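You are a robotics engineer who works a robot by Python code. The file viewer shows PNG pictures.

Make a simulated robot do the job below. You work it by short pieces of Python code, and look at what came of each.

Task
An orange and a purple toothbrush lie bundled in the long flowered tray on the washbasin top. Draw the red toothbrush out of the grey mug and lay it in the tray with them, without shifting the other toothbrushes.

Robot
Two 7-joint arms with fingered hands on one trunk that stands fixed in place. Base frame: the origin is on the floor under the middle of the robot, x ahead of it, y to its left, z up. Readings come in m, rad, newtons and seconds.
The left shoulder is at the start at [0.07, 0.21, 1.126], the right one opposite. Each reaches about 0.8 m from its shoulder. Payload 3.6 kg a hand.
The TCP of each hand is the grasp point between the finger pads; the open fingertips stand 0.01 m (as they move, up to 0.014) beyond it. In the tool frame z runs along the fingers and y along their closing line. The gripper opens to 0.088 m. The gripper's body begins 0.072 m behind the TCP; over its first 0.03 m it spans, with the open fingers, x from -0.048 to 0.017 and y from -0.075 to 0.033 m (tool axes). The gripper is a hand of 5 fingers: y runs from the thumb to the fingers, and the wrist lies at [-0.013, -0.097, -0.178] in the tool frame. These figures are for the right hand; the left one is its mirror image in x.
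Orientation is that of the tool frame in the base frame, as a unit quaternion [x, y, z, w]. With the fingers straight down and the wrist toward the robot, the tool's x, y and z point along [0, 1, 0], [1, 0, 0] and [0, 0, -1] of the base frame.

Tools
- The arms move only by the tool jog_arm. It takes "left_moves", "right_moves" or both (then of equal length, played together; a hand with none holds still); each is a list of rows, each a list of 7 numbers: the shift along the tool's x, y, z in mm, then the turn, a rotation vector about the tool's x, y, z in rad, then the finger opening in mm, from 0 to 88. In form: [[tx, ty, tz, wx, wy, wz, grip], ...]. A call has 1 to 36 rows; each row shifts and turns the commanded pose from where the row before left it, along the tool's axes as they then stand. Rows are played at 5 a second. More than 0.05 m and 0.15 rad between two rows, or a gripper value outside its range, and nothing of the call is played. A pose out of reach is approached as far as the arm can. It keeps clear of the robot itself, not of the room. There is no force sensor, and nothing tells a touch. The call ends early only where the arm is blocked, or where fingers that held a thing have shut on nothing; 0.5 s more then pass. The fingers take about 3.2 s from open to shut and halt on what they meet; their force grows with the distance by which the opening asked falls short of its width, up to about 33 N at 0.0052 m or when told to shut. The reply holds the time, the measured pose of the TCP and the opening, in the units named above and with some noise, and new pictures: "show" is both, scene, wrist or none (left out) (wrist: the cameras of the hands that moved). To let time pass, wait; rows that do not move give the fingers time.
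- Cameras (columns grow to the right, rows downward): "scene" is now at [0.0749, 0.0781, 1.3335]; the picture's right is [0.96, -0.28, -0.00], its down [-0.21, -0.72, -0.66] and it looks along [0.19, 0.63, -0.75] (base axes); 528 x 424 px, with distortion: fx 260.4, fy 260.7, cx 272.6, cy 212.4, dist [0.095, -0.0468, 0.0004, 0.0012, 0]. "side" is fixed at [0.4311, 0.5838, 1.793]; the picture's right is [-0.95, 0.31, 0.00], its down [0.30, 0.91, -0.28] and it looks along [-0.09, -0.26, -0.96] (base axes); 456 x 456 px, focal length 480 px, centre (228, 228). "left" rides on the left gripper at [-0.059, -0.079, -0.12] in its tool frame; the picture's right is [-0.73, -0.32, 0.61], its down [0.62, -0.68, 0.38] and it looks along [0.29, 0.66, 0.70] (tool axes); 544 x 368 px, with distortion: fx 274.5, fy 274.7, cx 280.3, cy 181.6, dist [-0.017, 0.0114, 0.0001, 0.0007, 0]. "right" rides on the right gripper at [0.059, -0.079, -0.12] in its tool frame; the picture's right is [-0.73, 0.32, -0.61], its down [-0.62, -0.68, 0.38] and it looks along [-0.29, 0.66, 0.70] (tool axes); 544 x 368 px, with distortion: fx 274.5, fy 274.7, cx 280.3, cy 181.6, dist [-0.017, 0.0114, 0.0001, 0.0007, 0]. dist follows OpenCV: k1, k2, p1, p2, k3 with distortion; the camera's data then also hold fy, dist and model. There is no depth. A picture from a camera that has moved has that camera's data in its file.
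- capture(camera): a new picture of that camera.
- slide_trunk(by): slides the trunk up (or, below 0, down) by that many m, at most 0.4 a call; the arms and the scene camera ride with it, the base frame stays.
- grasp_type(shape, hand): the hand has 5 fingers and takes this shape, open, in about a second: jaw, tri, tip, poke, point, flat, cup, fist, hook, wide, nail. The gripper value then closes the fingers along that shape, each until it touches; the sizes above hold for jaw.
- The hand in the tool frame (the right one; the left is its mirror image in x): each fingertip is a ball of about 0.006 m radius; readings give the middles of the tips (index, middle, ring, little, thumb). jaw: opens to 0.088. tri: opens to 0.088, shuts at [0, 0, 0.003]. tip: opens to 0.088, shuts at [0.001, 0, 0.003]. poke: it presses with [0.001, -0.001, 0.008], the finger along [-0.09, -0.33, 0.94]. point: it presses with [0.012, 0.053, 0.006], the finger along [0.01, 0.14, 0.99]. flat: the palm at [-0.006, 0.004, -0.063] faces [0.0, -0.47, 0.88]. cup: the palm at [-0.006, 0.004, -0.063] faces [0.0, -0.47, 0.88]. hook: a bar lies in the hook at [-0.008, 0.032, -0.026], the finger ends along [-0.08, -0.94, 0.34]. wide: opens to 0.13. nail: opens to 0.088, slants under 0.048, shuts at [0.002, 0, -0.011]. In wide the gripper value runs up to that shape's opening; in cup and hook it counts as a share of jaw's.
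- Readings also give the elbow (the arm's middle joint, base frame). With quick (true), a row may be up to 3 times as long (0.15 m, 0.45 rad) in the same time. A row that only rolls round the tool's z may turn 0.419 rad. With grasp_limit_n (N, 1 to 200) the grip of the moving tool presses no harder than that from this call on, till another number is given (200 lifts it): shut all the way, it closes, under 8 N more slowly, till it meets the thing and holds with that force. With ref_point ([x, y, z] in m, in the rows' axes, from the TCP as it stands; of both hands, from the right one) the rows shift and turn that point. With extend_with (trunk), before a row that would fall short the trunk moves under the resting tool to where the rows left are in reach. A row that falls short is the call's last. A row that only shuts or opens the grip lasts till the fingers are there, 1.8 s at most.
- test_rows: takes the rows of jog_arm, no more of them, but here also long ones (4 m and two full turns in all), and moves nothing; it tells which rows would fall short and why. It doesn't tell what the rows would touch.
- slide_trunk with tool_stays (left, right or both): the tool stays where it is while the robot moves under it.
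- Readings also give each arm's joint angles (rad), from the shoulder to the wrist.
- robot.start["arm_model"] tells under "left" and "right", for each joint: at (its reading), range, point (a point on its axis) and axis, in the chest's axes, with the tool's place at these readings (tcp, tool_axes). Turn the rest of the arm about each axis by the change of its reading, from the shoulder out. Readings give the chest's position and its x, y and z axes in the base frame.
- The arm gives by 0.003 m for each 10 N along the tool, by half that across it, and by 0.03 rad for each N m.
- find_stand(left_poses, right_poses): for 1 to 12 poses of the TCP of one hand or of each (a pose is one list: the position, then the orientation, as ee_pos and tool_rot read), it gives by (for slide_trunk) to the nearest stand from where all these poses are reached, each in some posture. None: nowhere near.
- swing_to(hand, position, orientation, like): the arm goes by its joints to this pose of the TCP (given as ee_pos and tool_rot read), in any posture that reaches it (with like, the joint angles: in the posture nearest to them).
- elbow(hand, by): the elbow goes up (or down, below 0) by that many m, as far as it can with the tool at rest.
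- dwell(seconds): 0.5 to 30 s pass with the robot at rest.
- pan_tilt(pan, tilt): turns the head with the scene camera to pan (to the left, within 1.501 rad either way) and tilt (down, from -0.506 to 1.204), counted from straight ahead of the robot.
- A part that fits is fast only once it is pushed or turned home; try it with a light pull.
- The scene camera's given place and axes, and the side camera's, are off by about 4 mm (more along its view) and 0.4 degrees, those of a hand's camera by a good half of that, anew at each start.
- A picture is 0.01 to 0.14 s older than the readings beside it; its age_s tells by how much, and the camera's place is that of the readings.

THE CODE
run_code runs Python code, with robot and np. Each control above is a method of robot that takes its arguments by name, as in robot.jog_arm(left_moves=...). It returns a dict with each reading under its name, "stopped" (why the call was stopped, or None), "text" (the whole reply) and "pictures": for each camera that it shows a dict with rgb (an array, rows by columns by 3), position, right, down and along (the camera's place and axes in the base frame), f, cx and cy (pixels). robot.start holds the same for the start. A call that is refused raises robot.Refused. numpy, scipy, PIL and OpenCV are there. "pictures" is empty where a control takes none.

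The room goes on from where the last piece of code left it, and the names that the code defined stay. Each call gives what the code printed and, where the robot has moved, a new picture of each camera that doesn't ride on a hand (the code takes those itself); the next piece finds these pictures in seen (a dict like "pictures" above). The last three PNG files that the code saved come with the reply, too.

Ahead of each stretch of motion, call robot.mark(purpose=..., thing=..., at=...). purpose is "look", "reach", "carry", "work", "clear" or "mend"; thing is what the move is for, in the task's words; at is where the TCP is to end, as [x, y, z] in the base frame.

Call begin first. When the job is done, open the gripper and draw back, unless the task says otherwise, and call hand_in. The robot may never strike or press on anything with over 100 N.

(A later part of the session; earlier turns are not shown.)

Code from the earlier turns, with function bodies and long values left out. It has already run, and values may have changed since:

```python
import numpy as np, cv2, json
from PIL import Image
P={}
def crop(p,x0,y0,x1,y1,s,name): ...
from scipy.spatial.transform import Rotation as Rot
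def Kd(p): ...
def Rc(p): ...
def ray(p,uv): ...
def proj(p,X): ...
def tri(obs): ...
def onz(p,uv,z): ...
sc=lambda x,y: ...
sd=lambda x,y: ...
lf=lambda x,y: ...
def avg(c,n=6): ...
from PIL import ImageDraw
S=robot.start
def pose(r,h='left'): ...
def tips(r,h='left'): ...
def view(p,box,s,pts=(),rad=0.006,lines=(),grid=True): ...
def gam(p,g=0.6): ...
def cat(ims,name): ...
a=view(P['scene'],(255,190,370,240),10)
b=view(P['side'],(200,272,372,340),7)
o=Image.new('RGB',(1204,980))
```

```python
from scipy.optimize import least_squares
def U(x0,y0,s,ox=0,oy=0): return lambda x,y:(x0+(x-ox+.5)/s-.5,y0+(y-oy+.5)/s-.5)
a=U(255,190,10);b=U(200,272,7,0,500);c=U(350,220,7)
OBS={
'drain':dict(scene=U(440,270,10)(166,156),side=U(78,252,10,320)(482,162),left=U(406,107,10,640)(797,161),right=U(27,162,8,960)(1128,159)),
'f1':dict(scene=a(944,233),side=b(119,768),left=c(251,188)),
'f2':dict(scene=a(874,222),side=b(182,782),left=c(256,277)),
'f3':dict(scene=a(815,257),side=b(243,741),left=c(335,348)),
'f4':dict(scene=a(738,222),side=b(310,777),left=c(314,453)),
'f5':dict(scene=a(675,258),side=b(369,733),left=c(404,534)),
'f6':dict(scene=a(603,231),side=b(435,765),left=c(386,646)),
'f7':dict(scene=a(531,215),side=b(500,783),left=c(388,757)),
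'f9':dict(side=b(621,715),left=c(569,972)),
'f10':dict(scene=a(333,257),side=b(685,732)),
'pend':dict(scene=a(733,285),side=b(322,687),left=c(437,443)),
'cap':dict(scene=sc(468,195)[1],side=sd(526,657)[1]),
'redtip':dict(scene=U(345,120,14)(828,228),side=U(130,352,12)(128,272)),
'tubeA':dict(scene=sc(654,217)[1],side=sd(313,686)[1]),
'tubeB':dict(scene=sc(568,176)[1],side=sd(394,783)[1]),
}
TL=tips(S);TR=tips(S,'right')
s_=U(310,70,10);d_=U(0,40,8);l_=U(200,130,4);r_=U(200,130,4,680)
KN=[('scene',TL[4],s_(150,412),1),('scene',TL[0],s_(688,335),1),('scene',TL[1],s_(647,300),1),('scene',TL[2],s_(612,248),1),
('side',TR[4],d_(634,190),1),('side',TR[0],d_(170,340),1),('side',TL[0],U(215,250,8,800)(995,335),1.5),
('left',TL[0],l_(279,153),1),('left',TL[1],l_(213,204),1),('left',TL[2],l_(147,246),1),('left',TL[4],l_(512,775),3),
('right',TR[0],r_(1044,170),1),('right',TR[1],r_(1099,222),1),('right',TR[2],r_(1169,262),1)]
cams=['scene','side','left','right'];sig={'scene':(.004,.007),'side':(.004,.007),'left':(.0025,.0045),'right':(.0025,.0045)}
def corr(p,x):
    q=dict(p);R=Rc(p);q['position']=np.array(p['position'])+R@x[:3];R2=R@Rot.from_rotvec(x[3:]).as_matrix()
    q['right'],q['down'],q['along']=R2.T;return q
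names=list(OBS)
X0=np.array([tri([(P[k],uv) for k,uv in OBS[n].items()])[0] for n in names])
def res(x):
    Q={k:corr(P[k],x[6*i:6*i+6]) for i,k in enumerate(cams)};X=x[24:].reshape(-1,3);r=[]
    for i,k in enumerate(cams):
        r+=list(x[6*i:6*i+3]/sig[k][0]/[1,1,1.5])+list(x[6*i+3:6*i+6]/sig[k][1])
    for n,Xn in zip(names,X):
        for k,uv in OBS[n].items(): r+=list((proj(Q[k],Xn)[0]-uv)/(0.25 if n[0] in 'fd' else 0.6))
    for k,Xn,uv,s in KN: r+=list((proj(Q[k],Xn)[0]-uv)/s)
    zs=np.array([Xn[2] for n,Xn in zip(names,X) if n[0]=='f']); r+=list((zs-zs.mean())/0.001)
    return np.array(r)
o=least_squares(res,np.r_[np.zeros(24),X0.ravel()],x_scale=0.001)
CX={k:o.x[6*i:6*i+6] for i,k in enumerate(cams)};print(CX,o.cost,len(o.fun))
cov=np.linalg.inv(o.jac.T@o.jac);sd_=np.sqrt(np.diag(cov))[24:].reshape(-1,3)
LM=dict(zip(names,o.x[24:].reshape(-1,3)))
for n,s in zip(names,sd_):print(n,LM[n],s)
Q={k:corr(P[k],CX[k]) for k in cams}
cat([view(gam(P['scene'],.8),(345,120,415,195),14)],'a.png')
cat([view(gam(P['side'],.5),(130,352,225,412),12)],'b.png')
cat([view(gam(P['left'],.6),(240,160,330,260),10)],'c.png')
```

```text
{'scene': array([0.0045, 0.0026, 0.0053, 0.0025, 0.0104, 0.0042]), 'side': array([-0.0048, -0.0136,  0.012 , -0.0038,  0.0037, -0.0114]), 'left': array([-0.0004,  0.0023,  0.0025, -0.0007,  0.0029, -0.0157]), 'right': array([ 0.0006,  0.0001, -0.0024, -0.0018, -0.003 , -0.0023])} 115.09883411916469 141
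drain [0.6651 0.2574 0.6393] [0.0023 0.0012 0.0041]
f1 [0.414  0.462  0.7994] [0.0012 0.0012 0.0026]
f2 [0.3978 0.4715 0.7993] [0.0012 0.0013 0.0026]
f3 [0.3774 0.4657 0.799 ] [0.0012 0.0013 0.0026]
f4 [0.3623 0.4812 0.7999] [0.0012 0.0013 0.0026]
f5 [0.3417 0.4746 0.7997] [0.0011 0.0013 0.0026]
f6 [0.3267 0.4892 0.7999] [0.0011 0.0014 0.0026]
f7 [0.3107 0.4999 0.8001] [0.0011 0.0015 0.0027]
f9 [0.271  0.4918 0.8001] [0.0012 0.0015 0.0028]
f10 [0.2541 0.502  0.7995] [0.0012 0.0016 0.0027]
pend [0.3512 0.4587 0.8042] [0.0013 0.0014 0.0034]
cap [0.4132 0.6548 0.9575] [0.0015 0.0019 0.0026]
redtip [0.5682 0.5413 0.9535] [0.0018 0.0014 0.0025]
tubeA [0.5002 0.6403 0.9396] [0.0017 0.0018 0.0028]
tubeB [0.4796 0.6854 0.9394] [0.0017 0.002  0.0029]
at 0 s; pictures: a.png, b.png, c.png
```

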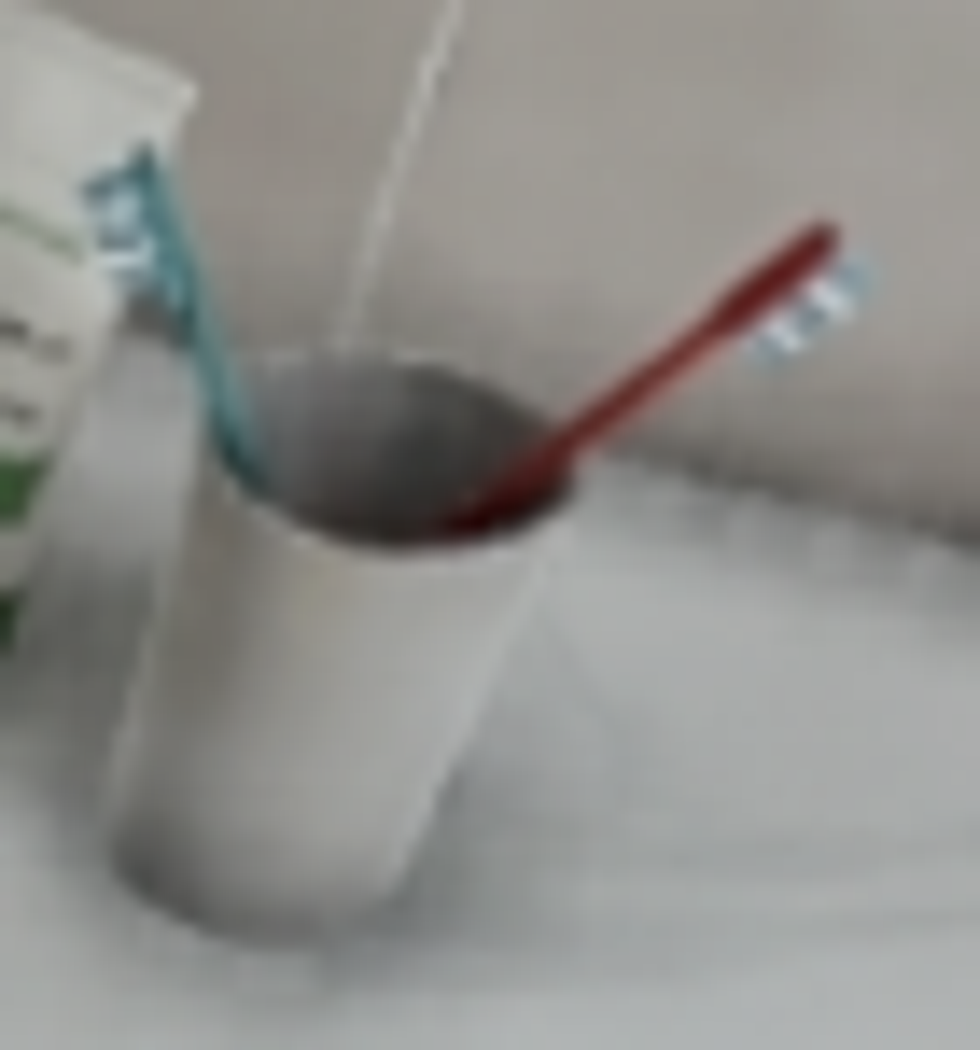

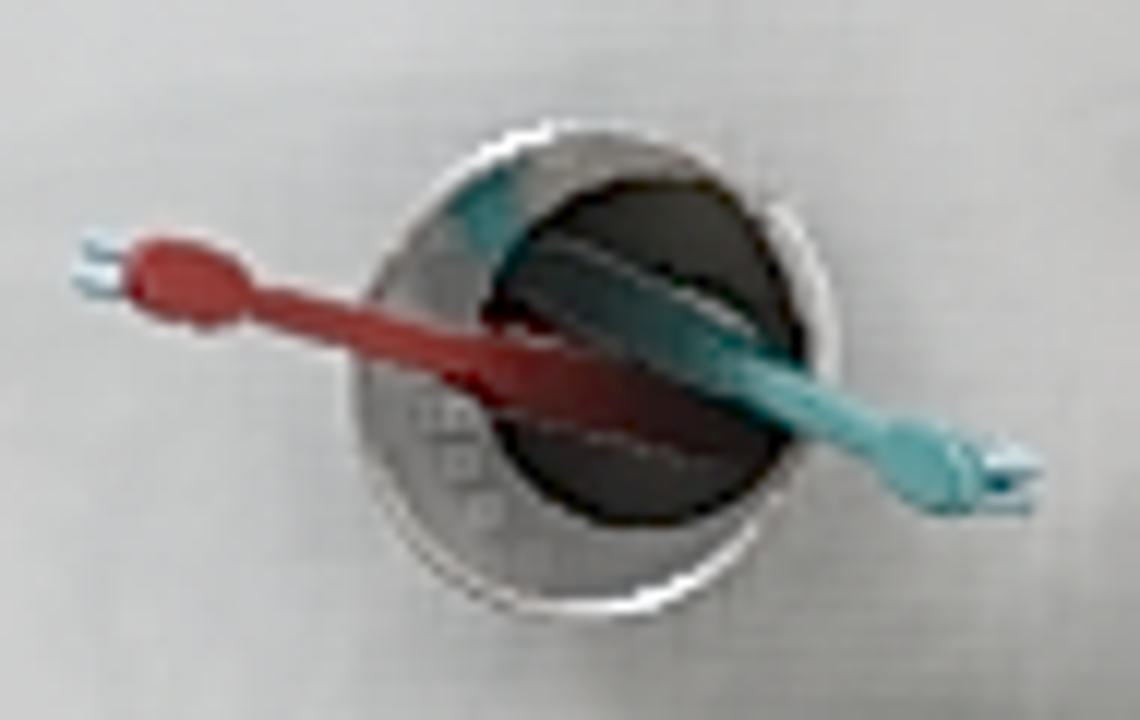

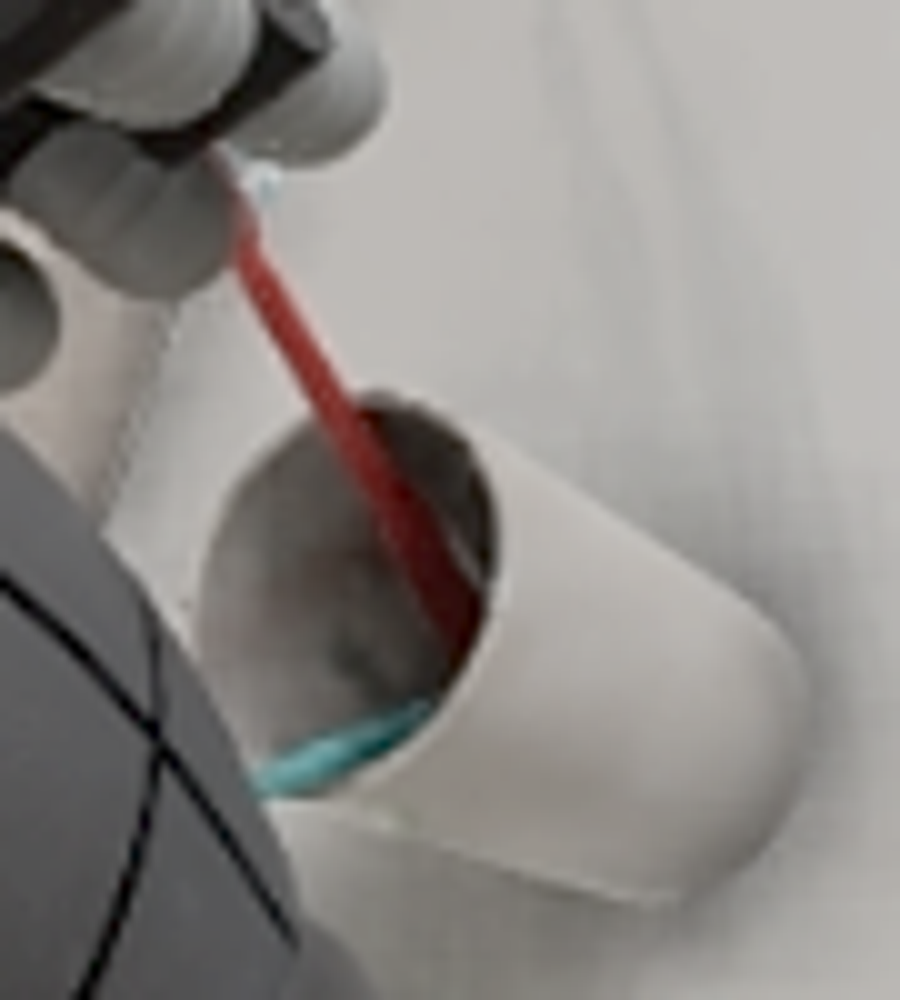

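```python
for n in names:
    print(n,{k:(proj(Q[k],LM[n])[0]-uv).round(2) for k,uv in OBS[n].items()})
for k,Xn,uv,s in KN: print(k,(proj(Q[k],Xn)[0]-uv).round(2),(proj(P[k],Xn)[0]-uv).round(2))
for k in P: print(k,P[k]['position'],P[k]['right'],P[k]['along'])
r=robot.capture(camera='left');print(r['text'])
```

```text
drain {'scene': array([-0.01, -0.08]), 'side': array([-0.25, -0.28]), 'left': array([-0.06,  0.26]), 'right': array([-0.03,  0.03])}
f1 {'scene': array([0.15, 0.11]), 'side': array([ 0.25, -0.01]), 'left': array([-0.1 , -0.07])}
f2 {'scene': array([-0.05,  0.02]), 'side': array([0.25, 0.03]), 'left': array([-0.03, -0.21])}
f3 {'scene': array([-0.12, -0.21]), 'side': array([0.16, 0.11]), 'left': array([ 0.12, -0.22])}
f4 {'scene': array([-0.12,  0.15]), 'side': array([ 0.05, -0.04]), 'left': array([-0.09, -0.07])}
f5 {'scene': array([0.12, 0.03]), 'side': array([0.18, 0.08]), 'left': array([ 0.02, -0.06])}
f6 {'scene': array([-0.07, -0.  ]), 'side': array([0.02, 0.08]), 'left': array([ 0.05, -0.06])}
f7 {'scene': array([ 0.08, -0.01]), 'side': array([-0.1 ,  0.15]), 'left': array([0.1 , 0.06])}
f9 {'side': array([-0.32,  0.11]), 'left': array([0.07, 0.14])}
f10 {'scene': array([-0.11, -0.06]), 'side': array([-0.08, -0.03])}
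pend {'scene': array([ 0.48, -0.19]), 'side': array([0.1 , 0.31]), 'left': array([0.26, 0.09])}
cap {'scene': array([0.46, 0.12]), 'side': array([0.28, 0.07])}
redtip {'scene': array([0.8 , 0.22]), 'side': array([0.55, 0.26])}
tubeA {'scene': array([-0.13, -0.03]), 'side': array([-0.08, -0.03])}
tubeB {'scene': array([-0.27, -0.07]), 'side': array([-0.15, -0.04])}
scene [-0.13 -0.2 ] [5.22 1.76]
scene [-0.43  0.48] [4.77 2.37]
scene [-0.04  0.22] [5.16 2.08]
scene [-0.12  0.34] [5.08 2.18]
side [0.16 1.52] [-0.19 -0.29]
side [-0.68  1.18] [ 0.25 -0.31]
side [ -8.91 -16.59] [ -9.97 -24.96]
left [-0.67  1.3 ] [-0.5   5.33]
left [0.2  0.41] [0.78 4.42]
left [-0.38  0.58] [0.59 4.67]
left [-3.39  0.3 ] [-2.18  2.3 ]
right [0.46 0.14] [0.6  0.72]
right [ 0.36 -0.69] [0.68 0.  ]
right [-0.6   0.36] [-0.08  1.15]
scene [0.0749 0.0781 1.3335] [ 0.9589 -0.2837 -0.0013] [ 0.1862  0.6328 -0.7516]
side [0.4311 0.5838 1.793 ] [-0.9494  0.314   0.    ] [-0.0864 -0.2611 -0.9614]
left [0.2586 0.3977 1.2277] [-0.325  -0.7263 -0.6058] [ 0.6567  0.2876 -0.6971]
right [0.4881 0.0993 1.2126] [ 0.3225 -0.7268  0.6064] [ 0.6576 -0.2887 -0.6958]
taken
at 0 s; pictures: none, as the robot has not moved
```

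```python
KN[6]=('side',TL[3],KN[6][2],1.5)
o=least_squares(res,np.r_[np.zeros(24),X0.ravel()],x_scale=0.001)
CX={k:o.x[6*i:6*i+6] for i,k in enumerate(cams)};print(CX,o.cost,len(o.fun))
cov=np.linalg.inv(o.jac.T@o.jac);sd_=np.sqrt(np.diag(cov))[24:].reshape(-1,3)
LM=dict(zip(names,o.x[24:].reshape(-1,3)))
for n,s in zip(names,sd_):print(n,LM[n],s)
Q={k:corr(P[k],CX[k]) for k in cams}
A=U(345,120,14);B=U(130,352,12);C=U(240,160,10)
def circ(c,r,n=200):
    t=np.linspace(0,2*np.pi,n);return np.c_[c[0]+r*np.cos(t),c[1]+r*np.sin(t),np.full(n,c[2])]
rim={'scene':[A(410,553),A(578,485),A(370,352),A(480,378),A(300,527),A(520,535),A(225,455)],
'side':[B(350,380),B(590,122),B(838,350),B(600,610),B(470,160),B(730,560),B(430,560),B(780,210)],
'left':[C(375,392),C(500,540),C(455,690),C(300,797),C(200,600),C(255,462),C(470,437)]}
def rr(x):
    r=[]
    for k in rim:
        for uv in rim[k]:
            X=onz(Q[k],uv,x[2]); r.append(np.hypot(*(X[:2]-x[:2]))-x[3])
    return r
m=least_squares(rr,[.51,.57,.89,.037]);print('mug',m.x,np.round(m.fun,4));MUG=m.x
def linefit(obs,x0,z0=0.9):
    def f(x):
        p=np.array([x[0],x[1],z0]);d=np.array([x[2],x[3],1.]);r=[]
        for cam,uv in obs:
            o_,v=ray(cam,uv);n=np.cross(d,v);r.append(np.dot(p-o_,n)/np.linalg.norm(n))
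        return r
    m=least_squares(f,x0);d=np.array([m.x[2],m.x[3],1]);print(np.round(m.fun,4));return np.array([m.x[0],m.x[1],z0]),d/np.linalg.norm(d)
robs=[(Q['scene'],A(822,236)),(Q['scene'],A(700,345)),(Q['scene'],A(580,434)),(Q['scene'],A(510,492)),
(Q['side'],B(185,282)),(Q['side'],B(270,305)),(Q['side'],B(370,331)),(Q['side'],B(530,377)),(Q['side'],B(680,415)),
(Q['left'],C(255,270)),(Q['left'],C(330,405)),(Q['left'],C(400,530))]
rp,rd=linefit(robs,[.54,.555,.4,-.2]);print('red',rp,rd,np.degrees(np.arccos(rd[2])),np.degrees(np.arctan2(rd[1],rd[0])))
tobs=[(Q['scene'],A(146,155)),(Q['scene'],A(197,330)),(Q['scene'],A(238,445)),(Q['side'],B(930,468)),(Q['side'],B(860,432)),(Q['side'],B(760,378)),(Q['side'],B(650,325)),(Q['side'],B(550,275)),(Q['left'],C(270,778)),(Q['left'],C(390,726))]
tp,td=linefit(tobs,[.48,.6,-.4,.2]);print('teal',tp,td,np.degrees(np.arccos(td[2])),np.degrees(np.arctan2(td[1],td[0])))
n=np.cross(rd,td);n/=np.linalg.norm(n);print('gap',np.dot(rp-tp,n),n, np.linalg.lstsq(np.c_[rd,-td],tp-rp,rcond=None)[0])
print('red tip',tri([(Q['scene'],A(832,225)),(Q['side'],B(122,270))]))
z=LM['f7'][2]
for nm,uv,h in [('pur end',b(322,687),.006),('pur head',b(925,654),.01),('or head',b(918,603),.01),('pur mid',b(556,675),.012),('or mid',b(552,624),.012),('pur mid edge',b(556,698),.006)]:print(nm,onz(Q['side'],uv,z+h))
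```

```text
{'scene': array([ 0.0047,  0.0019,  0.0004, -0.0016,  0.0055,  0.0076]), 'side': array([ 0.0002, -0.0013,  0.0032,  0.0006, -0.0008, -0.0023]), 'left': array([ 0.0001,  0.0031,  0.003 , -0.0004, -0.0019, -0.0017]), 'right': array([ 0.0002,  0.0001,  0.0014, -0.0026,  0.0014, -0.0032])} 9.508849468022156 141
drain [0.673  0.2577 0.6228] [0.0023 0.0013 0.0043]
f1 [0.4182 0.4684 0.7863] [0.0013 0.0013 0.0027]
f2 [0.4017 0.4783 0.7861] [0.0012 0.0013 0.0027]
f3 [0.3808 0.4725 0.7858] [0.0012 0.0013 0.0027]
f4 [0.3654 0.4886 0.7865] [0.0012 0.0014 0.0027]
f5 [0.3443 0.482  0.7862] [0.0012 0.0014 0.0027]
f6 [0.329  0.4971 0.7864] [0.0012 0.0014 0.0027]
f7 [0.3126 0.5083 0.7866] [0.0012 0.0015 0.0027]
f9 [0.2716 0.5004 0.7863] [0.0012 0.0015 0.0028]
f10 [0.255  0.5109 0.7858] [0.0012 0.0016 0.0028]
pend [0.3539 0.4655 0.791 ] [0.0013 0.0014 0.0035]
cap [0.4176 0.6661 0.9488] [0.0015 0.0019 0.0027]
redtip [0.5748 0.5492 0.9449] [0.0018 0.0015 0.0026]
tubeA [0.5061 0.6506 0.9303] [0.0017 0.0019 0.0029]
tubeB [0.4854 0.6967 0.9301] [0.0018 0.0021 0.003 ]
mug [0.5228 0.5806 0.8874 0.0343] [-0.0012  0.001  -0.0009 -0.001  -0.0009 -0.0013 -0.002   0.0016  0.0003
  0.0027  0.0006  0.0004  0.0009  0.0018  0.0011  0.0006 -0.0005 -0.0007
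  0.001  -0.0033 -0.0005  0.0002]
[-0.0009  0.0008 -0.0002  0.0001 -0.0001 -0.0001  0.0001 -0.0002  0.0002
  0.0009  0.0001 -0.0006]
red [0.5553 0.5637 0.9   ] [ 0.3732 -0.3002  0.8779] 28.615730538289313 -38.811019489067384
[ 0.0004 -0.0009 -0.0005  0.0001  0.0001 -0.0003  0.      0.0001  0.0004
  0.0006]
teal [0.4913 0.5978 0.9   ] [-0.3929  0.3033  0.8681] 29.760944037694557 142.33103851979115
gap -0.012817116324528904 [-0.6188 -0.7856 -0.0056] [-0.0728 -0.0737]
red tip (array([0.575 , 0.549 , 0.9458]), [np.float64(0.0009), np.float64(0.0009)])
pur end [0.3538 0.4655 0.7926]
pur head [0.1814 0.5123 0.7966]
or head [0.1778 0.4975 0.7966]
pur mid [0.2876 0.4843 0.7986]
or mid [0.2836 0.4698 0.7986]
pur mid edge [0.289  0.4901 0.7926]
at 0 s; pictures: none, as the robot has not moved
```

```python
s3=U(150,0,3);d3=U(0,0,3)
print('rack bend',tri([(Q['scene'],s3(347,85)),(Q['side'],d3(1182,1222))]))
pp=tri([(Q['scene'],s3(347,85)),(Q['side'],d3(1182,1222))])[0]
for uv in [(335,213),(345,532)]:
    o_,v=ray(Q['scene'],s3(*uv));t=np.dot(pp[:2]-o_[:2],v[:2])/np.dot(v[:2],v[:2]);X=o_+t*v;print('shelf corner',X)
    print(' other corner',onz(Q['scene'],s3(0,143) if uv[1]<300 else s3(65,400),X[2]))
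# tray rim: match side outline against the scene outline
srim=[b(*q) for q in [(35,760),(50,830),(110,880),(200,905),(350,915),(500,912),(700,903),(850,888),(1000,860),(1100,820),(1147,750),(1140,670),(1080,600),(980,568),(850,557),(700,560),(600,566)]]
srim=[b(200,612),b(130,632),b(60,680)]+srim
for zz in [0.795,0.80,0.805,0.81]:
    L=np.array([onz(Q['side'],q,zz) for q in srim])
    if zz==0.805:RIM=L
    print(zz,proj(Q['scene'],L[8]),a(520,112))
view(Q['scene'],(255,190,370,240),10,lines=[RIM]).save('a.png')
view(Q['left'],(350,220,490,368),6,lines=[RIM]).save('b.png')
av=rd.copy();hv=np.array([av[0],av[1],0]);hv/=np.linalg.norm(hv);lv=np.cross([0,0,1],hv);bv=np.cross(lv,av);print(av,bv,lv)
RT=np.array([0.575,0.549,0.9458]);RT=rp+rd*np.dot(RT-rp,rd)
pe=onz(Q['side'],b(322,687),.792);ph=onz(Q['side'],b(925,654),.80);af=ph-pe;af[2]=0;print('len',np.linalg.norm(af));af/=np.linalg.norm(af);nf=np.cross(af,[0,0,1]);print(af,nf)
print('rim in tray coordinates',np.c_[(RIM-pe)@af,(RIM-pe)@nf])
def Rg(phi):
    z=lv*np.cos(phi)+bv*np.sin(phi);return np.c_[av,np.cross(z,av),z]
def rowsto(p0,R0,way):
    rows=[]
    for p,R,g in way:
        rows.append(list(R0.T@(p-p0)*1000)+list(Rot.from_matrix(R0.T@R).as_rotvec())+[g]);p0,R0=p,R
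    return [[float(v) for v in r] for r in rows]
p0,R0=pose(S)
G=RT-av*0.045
Rf=np.c_[af,nf,[0,0,-1]]
F=pe+af*0.134+nf*0.026;F[2]=0.798
for phi in [0,-0.35]:
    R=Rg(phi)
    way=[(G-R[:,2]*0.06,R,35),(G,R,35),(G+av*0.135,R,0),(F+[0.05,-0.015,0.13],Rf,0),(F,Rf,0)]
    print(phi,np.degrees(Rot.from_matrix(R0.T@R).magnitude()),np.degrees(Rot.from_matrix(Rf.T@R).magnitude()))
    print(robot.test_rows(left_moves=rowsto(p0,R0,way)))
```

```text
rack bend (array([0.2524, 0.6912, 1.1671]), [np.float64(0.0011), np.float64(0.0011)])
shelf corner [0.2409 0.6943 1.0891]
 other corner [0.0032 0.9107 1.0891]
shelf corner [0.2404 0.6944 0.7747]
 other corner [-0.0294  1.0368  0.7747]
0.795 [[307.6816 199.185 ]] (306.55, 200.75)
0.8 [[308.0046 197.873 ]] (306.55, 200.75)
0.805 [[308.3309 196.5482]] (306.55, 200.75)
0.81 [[308.6606 195.2104]] (306.55, 200.75)
[ 0.3732 -0.3002  0.8779] [ 0.684  -0.5502 -0.4789] [ 0.6268  0.7792 -0.    ]
len 0.17786046230082675
[-0.9642  0.2652  0.    ] [ 0.2652  0.9642 -0.    ]
rim in tray coordinates [[-0.0351 -0.022 ]
 [-0.056  -0.0171]
 [-0.0771 -0.004 ]
 [-0.0852  0.0188]
 [-0.0816  0.0391]
 [-0.0648  0.0542]
 [-0.0393  0.0625]
 [ 0.0036  0.0674]
 [ 0.0467  0.0687]
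 [ 0.1044  0.0689]
 [ 0.1479  0.0668]
 [ 0.1919  0.061 ]
 [ 0.2222  0.051 ]
 [ 0.2383  0.0317]
 [ 0.2392  0.0084]
 [ 0.2241 -0.013 ]
 [ 0.1957 -0.0239]
 [ 0.1577 -0.029 ]
 [ 0.1133 -0.0303]
 [ 0.0836 -0.0299]]
0 108.08400522186506 153.41439798015787
{'stopped': None, 'text': 'every row is in reach\nleft fingertips at the last pose, as now bent (base frame): [[0.248, 0.572, 0.798], [0.235, 0.576, 0.797], [0.222, 0.58, 0.8], [0.209, 0.581, 0.816], [0.217, 0.477, 0.798]]', 'every row is in reach': '', 'left fingertips at the last pose, as now bent (base frame)': [[0.248, 0.572, 0.798], [0.235, 0.576, 0.797], [0.222, 0.58, 0.8], [0.209, 0.581, 0.816], [0.217, 0.477, 0.798]], 'pictures': {}}
-0.35 107.81849981689217 143.9484572353899
{'stopped': None, 'text': 'every row is in reach\nleft fingertips at the last pose, as now bent (base frame): [[0.248, 0.572, 0.798], [0.235, 0.576, 0.797], [0.222, 0.58, 0.8], [0.209, 0.581, 0.816], [0.217, 0.477, 0.798]]', 'every row is in reach': '', 'left fingertips at the last pose, as now bent (base frame)': [[0.248, 0.572, 0.798], [0.235, 0.576, 0.797], [0.222, 0.58, 0.8], [0.209, 0.581, 0.816], [0.217, 0.477, 0.798]], 'pictures': {}}
at 0 s; pictures: scene, side, a.png, b.png
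```

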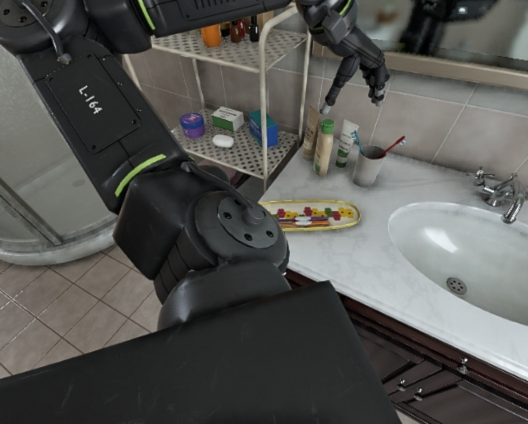

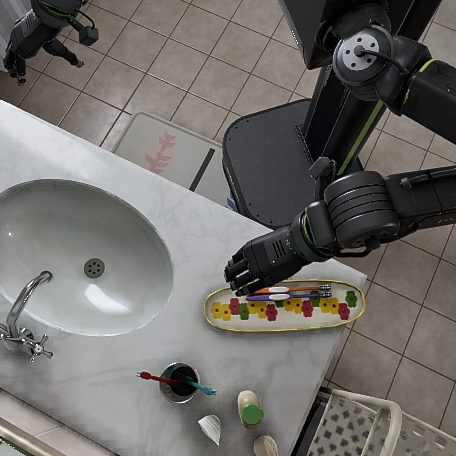

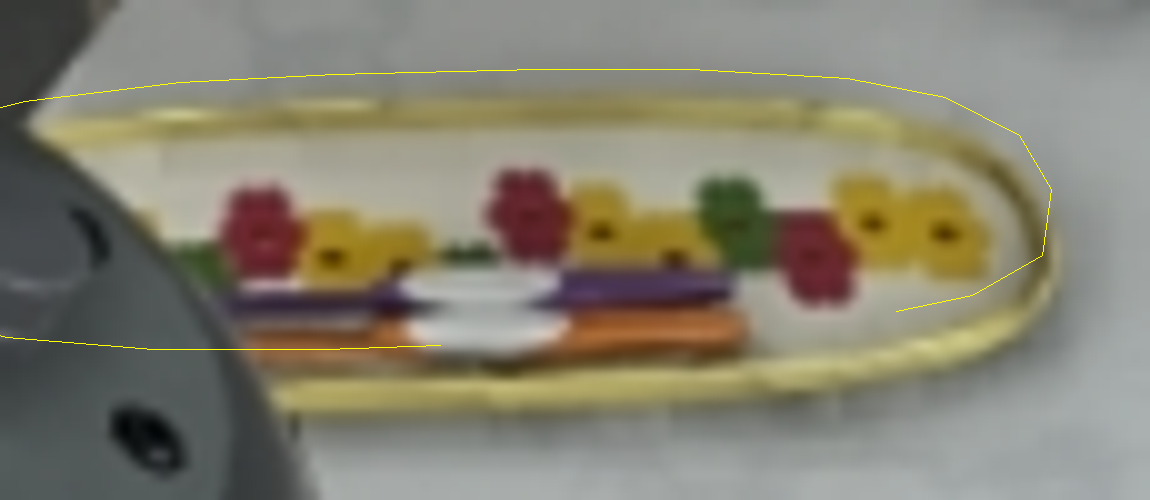

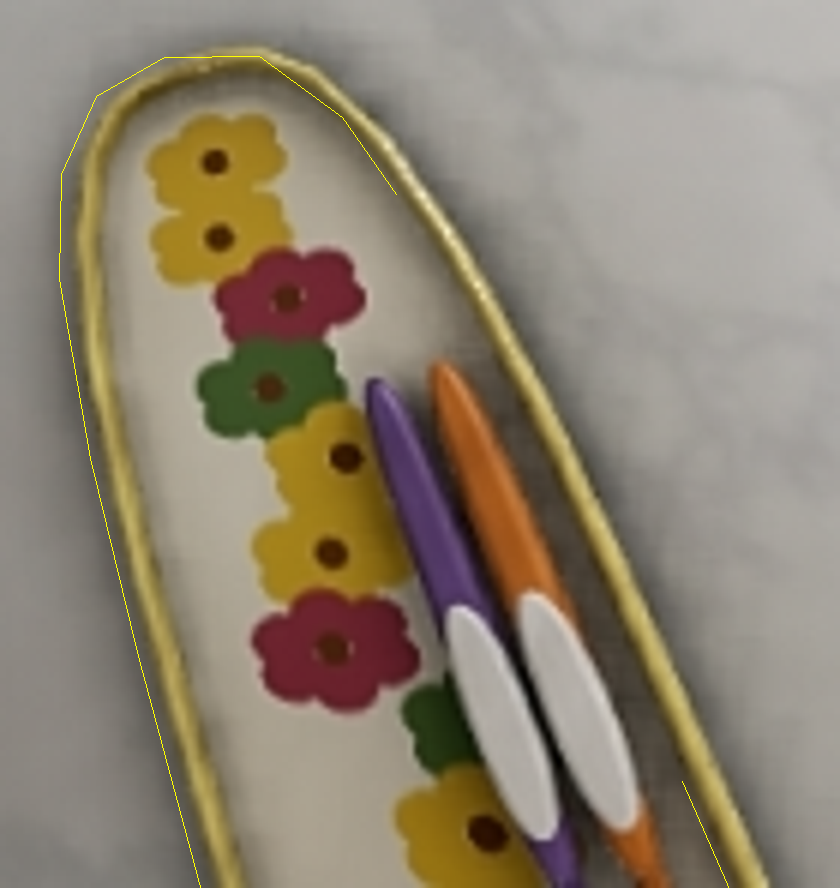

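```python
robot.mark(purpose='reach',thing='red toothbrush',at=[float(v) for v in G])
r=robot.grasp_type(shape='tri',hand='left');print(r['text'])
def cap(c,n=4): return corr(avg(c,n),CX[c])
L=cap('left');Sc=cap('scene')
view(gam(L),(100,80,400,368),4,tips(r)).save('a.png')
view(gam(Sc),(300,30,410,130),9,tips(r)).save('b.png')
for uv in [(0,1165),(350,1365)]:X=onz(Q['side'],d3(*uv),0.782);print('wall',X,X@lv)
```

```text
t: 0.9
left_ee_pos: [0.3375, 0.4581, 1.1083]
left_tool_rot: [0.707, 0.707, -0.002, 0.0]
left_opening: 0.0865
left_shape: tri
left_fingertips: [[-0.0061, 0.0493, 0.0026], [0.0066, 0.0504, 0.0029], [0.0212, -0.005, -0.0416], [0.0313, -0.0074, -0.0467], [-0.0001, -0.0493, 0.0012]]
left_joint angles: [0.99, 2.164, -0.689, 2.098, 1.962, -1.082, 0.124]
left_elbow: [-0.0476, 0.4736, 1.2321]
right_ee_pos: [0.5664, 0.0398, 1.0933]
right_tool_rot: [0.707, 0.707, -0.001, -0.002]
right_opening: 0.0877
right_shape: jaw
right_fingertips: [[0.0049, 0.0492, 0.0019], [-0.0086, 0.0496, 0.0023], [-0.0231, 0.0502, 0.0002], [-0.0354, 0.0476, -0.0164], [0.0006, -0.0503, 0.0011]]
right_joint angles: [2.053, 0.188, -1.747, 1.457, -1.712, 1.347, -1.841]
right_elbow: [0.3457, -0.2427, 1.2641]
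trunk travel left (down, up): [-0.662, 0.278]
chest position: [0.0015, 0.0004, 1.126]
chest axes: [[1.0, 0.0, -0.0018], [0.0, 1.0, -0.0016], [0.0018, 0.0016, 1.0]]
head pan, tilt: [1.283, 0.848]
wall [0.8763 0.4805 0.782 ] 0.9236743898281502
wall [0.6858 0.6712 0.782 ] 0.9528572919598316
at 1 s; pictures: scene, side, a.png, b.png
```

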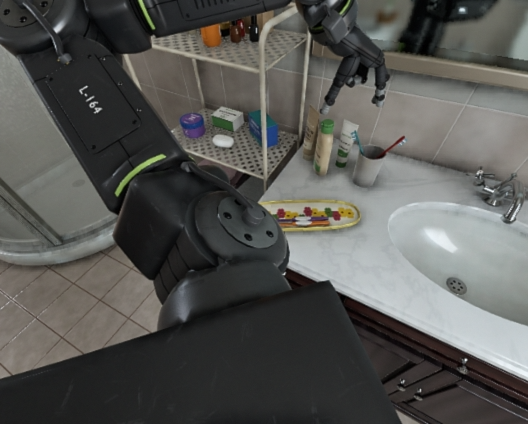

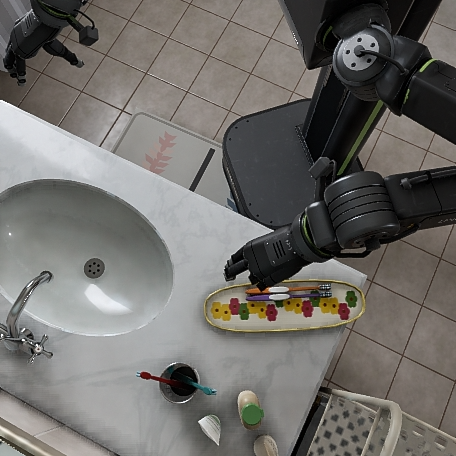

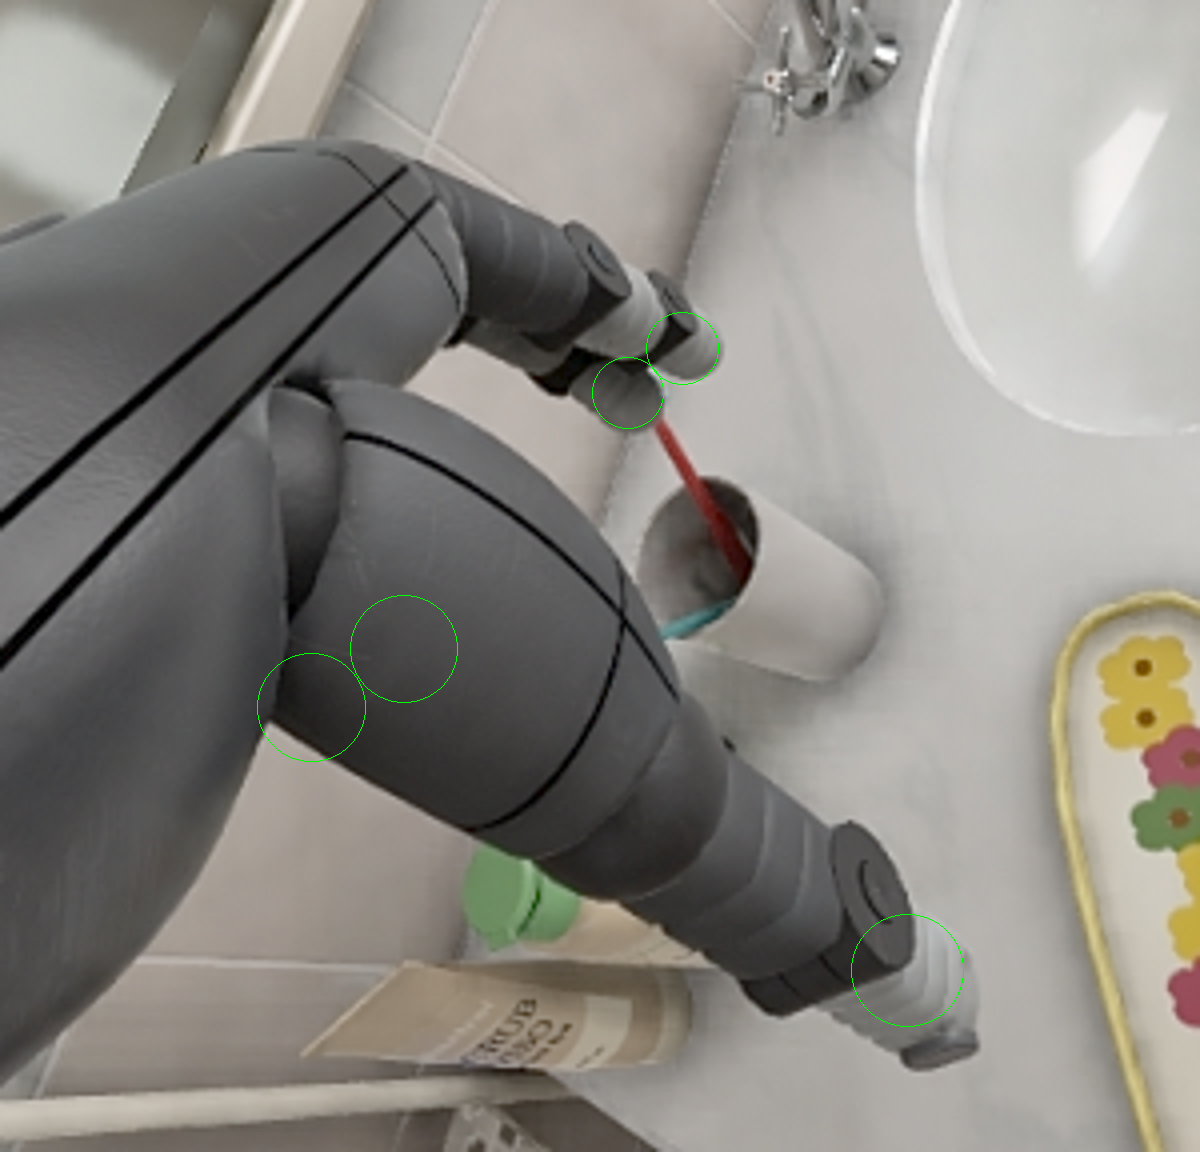

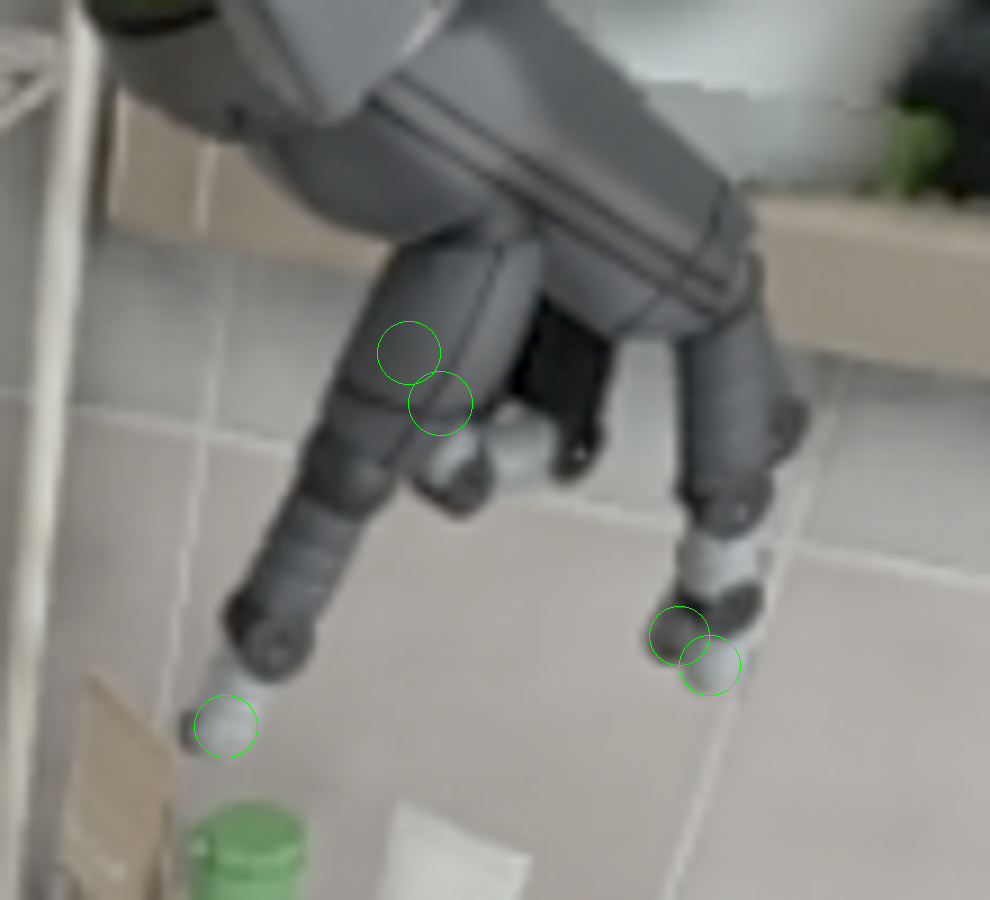

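```python
def prof(n,ramp=0.25):
    t=(np.arange(n)+.5)/n;v=np.minimum(1,np.minimum(t,1-t)/ramp);s=np.cumsum(v);return s/s[-1]
def bez(pts,s):
    p=[np.array(q,float) for q in pts]
    while len(p)>1:p=[(1-s)*p[i]+s*p[i+1] for i in range(len(p)-1)]
    return p[0]
def slerp(Ra,Rb,s): return Ra@Rot.from_rotvec(Rot.from_matrix(Ra.T@Rb).as_rotvec()*s).as_matrix()
def lim(rows):
    r=np.array(rows);return len(r),np.linalg.norm(r[:,:3],axis=1).max(),np.linalg.norm(r[:,3:6],axis=1).max()
PHI=-0.55;RG=Rg(PHI)
p0,R0=pose(r)
PRE=G-RG[:,2]*0.035+av*0.006
way=[(bez([p0,p0+[0.09,-0.01,-0.04],PRE-RG[:,2]*0.06+[0,0,0.04],PRE],s),slerp(R0,RG,s),max(30,86-4*(i+1))) for i,s in enumerate(prof(18))]
rows=rowsto(p0,R0,way);print(lim(rows))
Rf2=Rf@Rot.from_rotvec([-0.12,0,0]).as_matrix();print(Rf2)
t=robot.test_rows(left_moves=rowsto(p0,R0,way+[(G,RG,30),(G+av*0.14,RG,0),(F+[0.05,-0.015,0.13],Rf2,0),(F,Rf2,0)]));print(t['text'])
if t['text'].startswith('every'):
    r=robot.jog_arm(left_moves=rows);print(r['text']);CP,CR=way[-1][:2]
    print(PRE,Rot.from_matrix(RG).as_quat())
    L=cap('left');Sc=cap('scene');Sd=cap('side')
    RL=[RT-av*s for s in np.linspace(0,.178,10)]
    view(gam(L),(0,0,544,368),2,list(tips(r))+[G],lines=[RL,circ(MUG,MUG[3])]).save('a.png')
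    cat([view(gam(Sc),(330,110,430,220),6,tips(r),lines=[RL]),view(gam(Sd),(115,310,225,420),6,tips(r),lines=[RL])],'b.png')
```

```text
(18, np.float64(27.709082796199585), np.float64(0.1400740718579605))
[[-0.9642  0.2633  0.0317]
 [ 0.2652  0.9573  0.1154]
 [ 0.      0.1197 -0.9928]]
left hand would fall short: row 16, 17, 18, 19, 21 (row 16: joint 1, 2 at its end (1 is at the shoulder); short by 0.007 m and 0.07 rad; another posture of the arm reaches the last pose; with extend_with the robot looks for a place from which the rows are in reach)
left fingertips at the last pose, as now bent (base frame): [[0.251, 0.57, 0.803], [0.238, 0.575, 0.802], [0.208, 0.52, 0.84], [0.198, 0.521, 0.845], [0.218, 0.477, 0.792]]
at 1 s; pictures: scene, side
```

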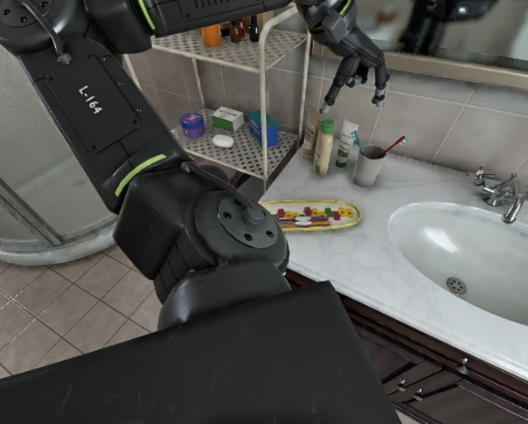

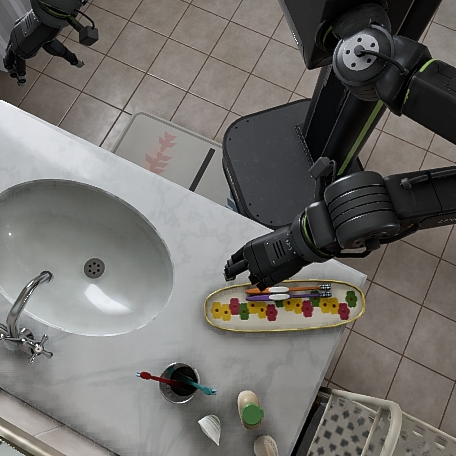

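```python
AM=S['arm_model']['left'];q_at=np.array(AM['at']);RNG=np.array(AM['range']);PT=np.array(AM['point']);AX=np.array(AM['axis']);AX/=np.linalg.norm(AX,axis=1)[:,None]
CH=np.array(S['chest position']);CA=np.array(S['chest axes']).T
def fk(q,dz=0):
    R=np.eye(3);t=np.zeros(3);pts=[];axs=[]
    for i in range(7):
        p=R@PT[i]+t;ax=R@AX[i];pts.append(p);axs.append(ax)
        Ri=Rot.from_rotvec(ax*(q[i]-q_at[i])).as_matrix();R=Ri@R;t=Ri@(t-p)+p
    c=CH+[0,0,dz]
    return CA@(R@AM['tcp']+t)+c,CA@R@np.array(AM['tool_axes']).T,np.array(pts)@CA.T+c,np.array(axs)@CA.T
def ik(q,p,R,dz=0,it=30,k=0.0):
    q=q.copy()
    for _ in range(it):
        pp,RR,pts,axs=fk(q,dz);e=np.r_[p-pp,0.2*Rot.from_matrix(R@RR.T).as_rotvec()]
        J=np.r_[np.cross(axs,pp-pts).T,0.2*axs.T];Ji=J.T@np.linalg.inv(J@J.T+1e-5*np.eye(6))
        m=np.maximum(0,0.5-(q-RNG[:,0]))-np.maximum(0,0.5-(RNG[:,1]-q))
        dq=Ji@e+(np.eye(7)-Ji@J)@(k*m);dq*=min(1,0.2/max(1e-9,abs(dq).max()));q=np.clip(q+dq,RNG[:,0],RNG[:,1])
    return q,np.linalg.norm(e)
def sim(q,way,k=0.02,dz=0,every=2):
    for i,(p,R,g) in enumerate(way):
        q,e=ik(q,p,R,dz,10,k);pts=fk(q,dz)[2]
        if i%every==every-1 or i==len(way)-1:print(i,q.round(2),round(e,4),'elbow',pts[3].round(3),'wrist',pts[5].round(3))
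    return q
q0=np.array(r['left_joint angles'])
sim(q0,way)
rng=np.random.default_rng(0)
def sols(p,R,dz=0,n=40):
    out=[]
    for i in range(n):
        q,e=ik(rng.uniform(RNG[:,0],RNG[:,1]),p,R,dz,80,0.05)
        if e<1e-3: out.append(np.r_[q,np.minimum(q-RNG[:,0],RNG[:,1]-q).min(),fk(q,dz)[2][3]])
    out=np.array(out);return out[np.argsort(out[:,-1])]
np.set_printoptions(linewidth=150)
print(sols(G,RG).round(2));print(sols(F,Rf).round(2))
```

```text
1 [ 0.92  2.14 -0.65  2.1   1.9  -1.07  0.14] 0.0 elbow [-0.037  0.476  1.236] wrist [0.252 0.461 1.283]
3 [ 0.73  2.09 -0.51  2.14  1.68 -1.05  0.22] 0.0 elbow [-0.005  0.482  1.247] wrist [0.283 0.431 1.267]
5 [ 0.35  2.   -0.25  2.17  1.32 -1.09  0.35] 0.0 elbow [0.053 0.49  1.251] wrist [0.328 0.391 1.226]
7 [-0.15  2.04  0.03  2.15  0.99 -1.12  0.49] 0.0 elbow [0.119 0.482 1.26 ] wrist [0.368 0.358 1.169]
9 [-0.56  2.2   0.17  2.06  0.71 -1.15  0.64] 0.0 elbow [0.191 0.455 1.267] wrist [0.402 0.337 1.101]
11 [-0.86  2.34  0.21  1.93  0.51 -1.23  0.72] 0.0 elbow [0.253 0.425 1.247] wrist [0.426 0.33  1.03 ]
13 [-1.1   2.45  0.19  1.77  0.36 -1.32  0.74] 0.0 elbow [0.297 0.4   1.21 ] wrist [0.439 0.338 0.961]
15 [-1.15  2.53  0.13  1.66  0.29 -1.38  0.75] 0.0393 elbow [0.313 0.382 1.203] wrist [0.452 0.353 0.947]
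17 [-1.15  2.57  0.08  1.63  0.29 -1.39  0.77] 0.0567 elbow [0.317 0.374 1.205] wrist [0.456 0.36  0.947]
[[ 0.33  0.11  0.49  1.55 -0.77 -0.47 -1.41  0.51  0.19  0.26  0.85]
 [ 0.25  0.33  0.25  1.55 -0.81 -0.64 -1.08  0.73  0.17  0.31  0.85]
 [ 0.24  0.35  0.23  1.55  2.34  0.66  2.09  0.52  0.17  0.32  0.86]
 [ 0.45 -0.06  0.71  1.55  2.57  0.33  1.29  0.29  0.22  0.21  0.86]
 [ 0.46 -0.07  0.72  1.55  2.59  0.32  1.26  0.28  0.22  0.21  0.86]
 [ 0.48 -0.1   0.76  1.55 -0.49 -0.31 -1.98  0.31  0.23  0.2   0.86]
 [ 0.59 -0.19  0.93  1.55 -0.14 -0.26 -2.5   0.21  0.25  0.17  0.88]
 [ 0.59 -0.19  0.93  1.55 -0.13 -0.26 -2.52  0.21  0.25  0.17  0.88]
 [ 0.77 -0.29  1.19  1.55 -2.72  0.29 -0.15  0.11  0.29  0.15  0.92]
 [ 0.8  -0.3   1.23  1.55 -2.66  0.3  -0.25  0.1   0.29  0.14  0.92]
 [ 0.81 -0.3   1.24  1.55 -2.65  0.31 -0.27  0.1   0.29  0.14  0.92]
 [ 0.82 -0.31  1.25  1.55 -2.63  0.31 -0.3   0.09  0.29  0.14  0.93]
 [ 0.82 -0.31  1.25  1.55 -2.63  0.31 -0.31  0.09  0.29  0.14  0.93]
 [ 0.95 -0.34  1.43  1.55  0.69 -0.39  2.51  0.07  0.31  0.13  0.95]
 [ 0.96 -0.34  1.45  1.55  0.7  -0.4   2.49  0.06  0.32  0.13  0.96]
 [ 1.02 -0.34  1.54  1.55  0.74 -0.44  2.37  0.06  0.33  0.13  0.97]
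 [ 0.51  1.06 -0.81  1.55  2.65  1.16  2.87  0.13  0.17  0.47  0.99]
 [ 0.54  1.07 -0.85  1.55  2.66  1.17  2.89  0.12  0.17  0.47  0.99]
 [ 0.65  1.11 -1.02  1.55 -0.44 -1.2  -0.19  0.22  0.18  0.47  1.01]
 [ 0.88  1.15 -1.34  1.55 -0.37 -1.24 -0.08  0.17  0.19  0.48  1.04]
 [ 1.03  1.16 -1.54  1.55 -0.33 -1.26 -0.02  0.15  0.2   0.48  1.05]
 [ 1.47 -0.22  2.14  1.55 -2.36  0.77 -1.36  0.18  0.37  0.16  1.08]
 [ 1.42  1.12 -2.09  1.55 -0.2  -1.31  0.16  0.1   0.22  0.47  1.09]
 [ 1.52 -0.19  2.22  1.55  0.76 -0.82  1.71  0.22  0.37  0.17  1.09]
 [ 1.5   1.09 -2.19  1.55 -0.17 -1.32  0.2   0.1   0.23  0.47  1.1 ]
 [ 1.57 -0.14  2.31  1.55 -2.41  0.87 -1.5   0.26  0.38  0.19  1.11]]
[[ 0.73 -0.24  1.6   2.29 -0.41 -1.38 -0.59  0.04  0.27  0.16  0.9 ]
 [ 0.85 -0.23  1.69  2.29 -0.44 -1.32 -0.71  0.09  0.3   0.17  0.92]
 [ 1.1  -0.18  1.86  2.29  2.68  1.21  2.19  0.19  0.34  0.18  0.98]
 [ 1.12 -0.17  1.88  2.29  2.67  1.2   2.17  0.19  0.34  0.18  0.98]
 [ 1.28 -0.11  1.99  2.29  2.67  1.12  1.99  0.19  0.36  0.2   1.03]
 [ 1.39 -0.06  2.06  2.29  2.68  1.06  1.86  0.18  0.37  0.22  1.06]
 [ 1.43 -0.03  2.09  2.29  2.69  1.04  1.81  0.17  0.37  0.22  1.07]
 [ 1.77  2.17 -2.27  2.29  0.44 -1.31  1.74  0.11 -0.08  0.48  1.08]
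 [ 1.68  2.13 -2.23  2.29 -2.69  1.28 -1.34  0.14 -0.07  0.48  1.09]
 [ 1.64  2.11 -2.21  2.29 -2.69  1.27 -1.31  0.15 -0.07  0.48  1.1 ]
 [ 1.58  2.09 -2.18  2.29  0.46 -1.25  1.86  0.16 -0.06  0.49  1.11]
 [ 1.58  2.09 -2.17  2.29 -2.68  1.25 -1.28  0.17 -0.06  0.49  1.11]
 [ 1.49  2.06 -2.12  2.29  0.46 -1.22  1.92  0.19 -0.05  0.49  1.12]
 [ 1.21  2.   -1.94  2.29  0.47 -1.16  2.05  0.22 -0.03  0.5   1.15]
 [ 0.46  1.97 -1.4   2.29 -2.7   1.02 -0.77  0.17  0.03  0.5   1.21]
 [ 0.08  2.02 -1.14  2.29 -2.73  0.95 -0.59  0.13  0.07  0.5   1.24]
 [-0.06  2.05 -1.05  2.29  0.39 -0.92  2.63  0.22  0.09  0.49  1.24]
 [ 2.23  0.62  2.39  2.29  0.01 -0.76 -2.66  0.17  0.27  0.4   1.26]
 [-0.27  2.12 -0.93  2.29 -2.8   0.87 -0.35  0.06  0.12  0.48  1.26]
 [-0.82  2.45 -0.75  2.29  0.08 -0.77 -2.82  0.12  0.25  0.42  1.26]
 [ 2.71  0.95  2.29  2.29 -2.85  0.84 -0.2   0.01  0.15  0.47  1.26]
 [ 2.71  0.95  2.29  2.29 -2.85  0.84 -0.2   0.01  0.15  0.47  1.26]]
at 1 s; pictures: none, as the robot has not moved
```

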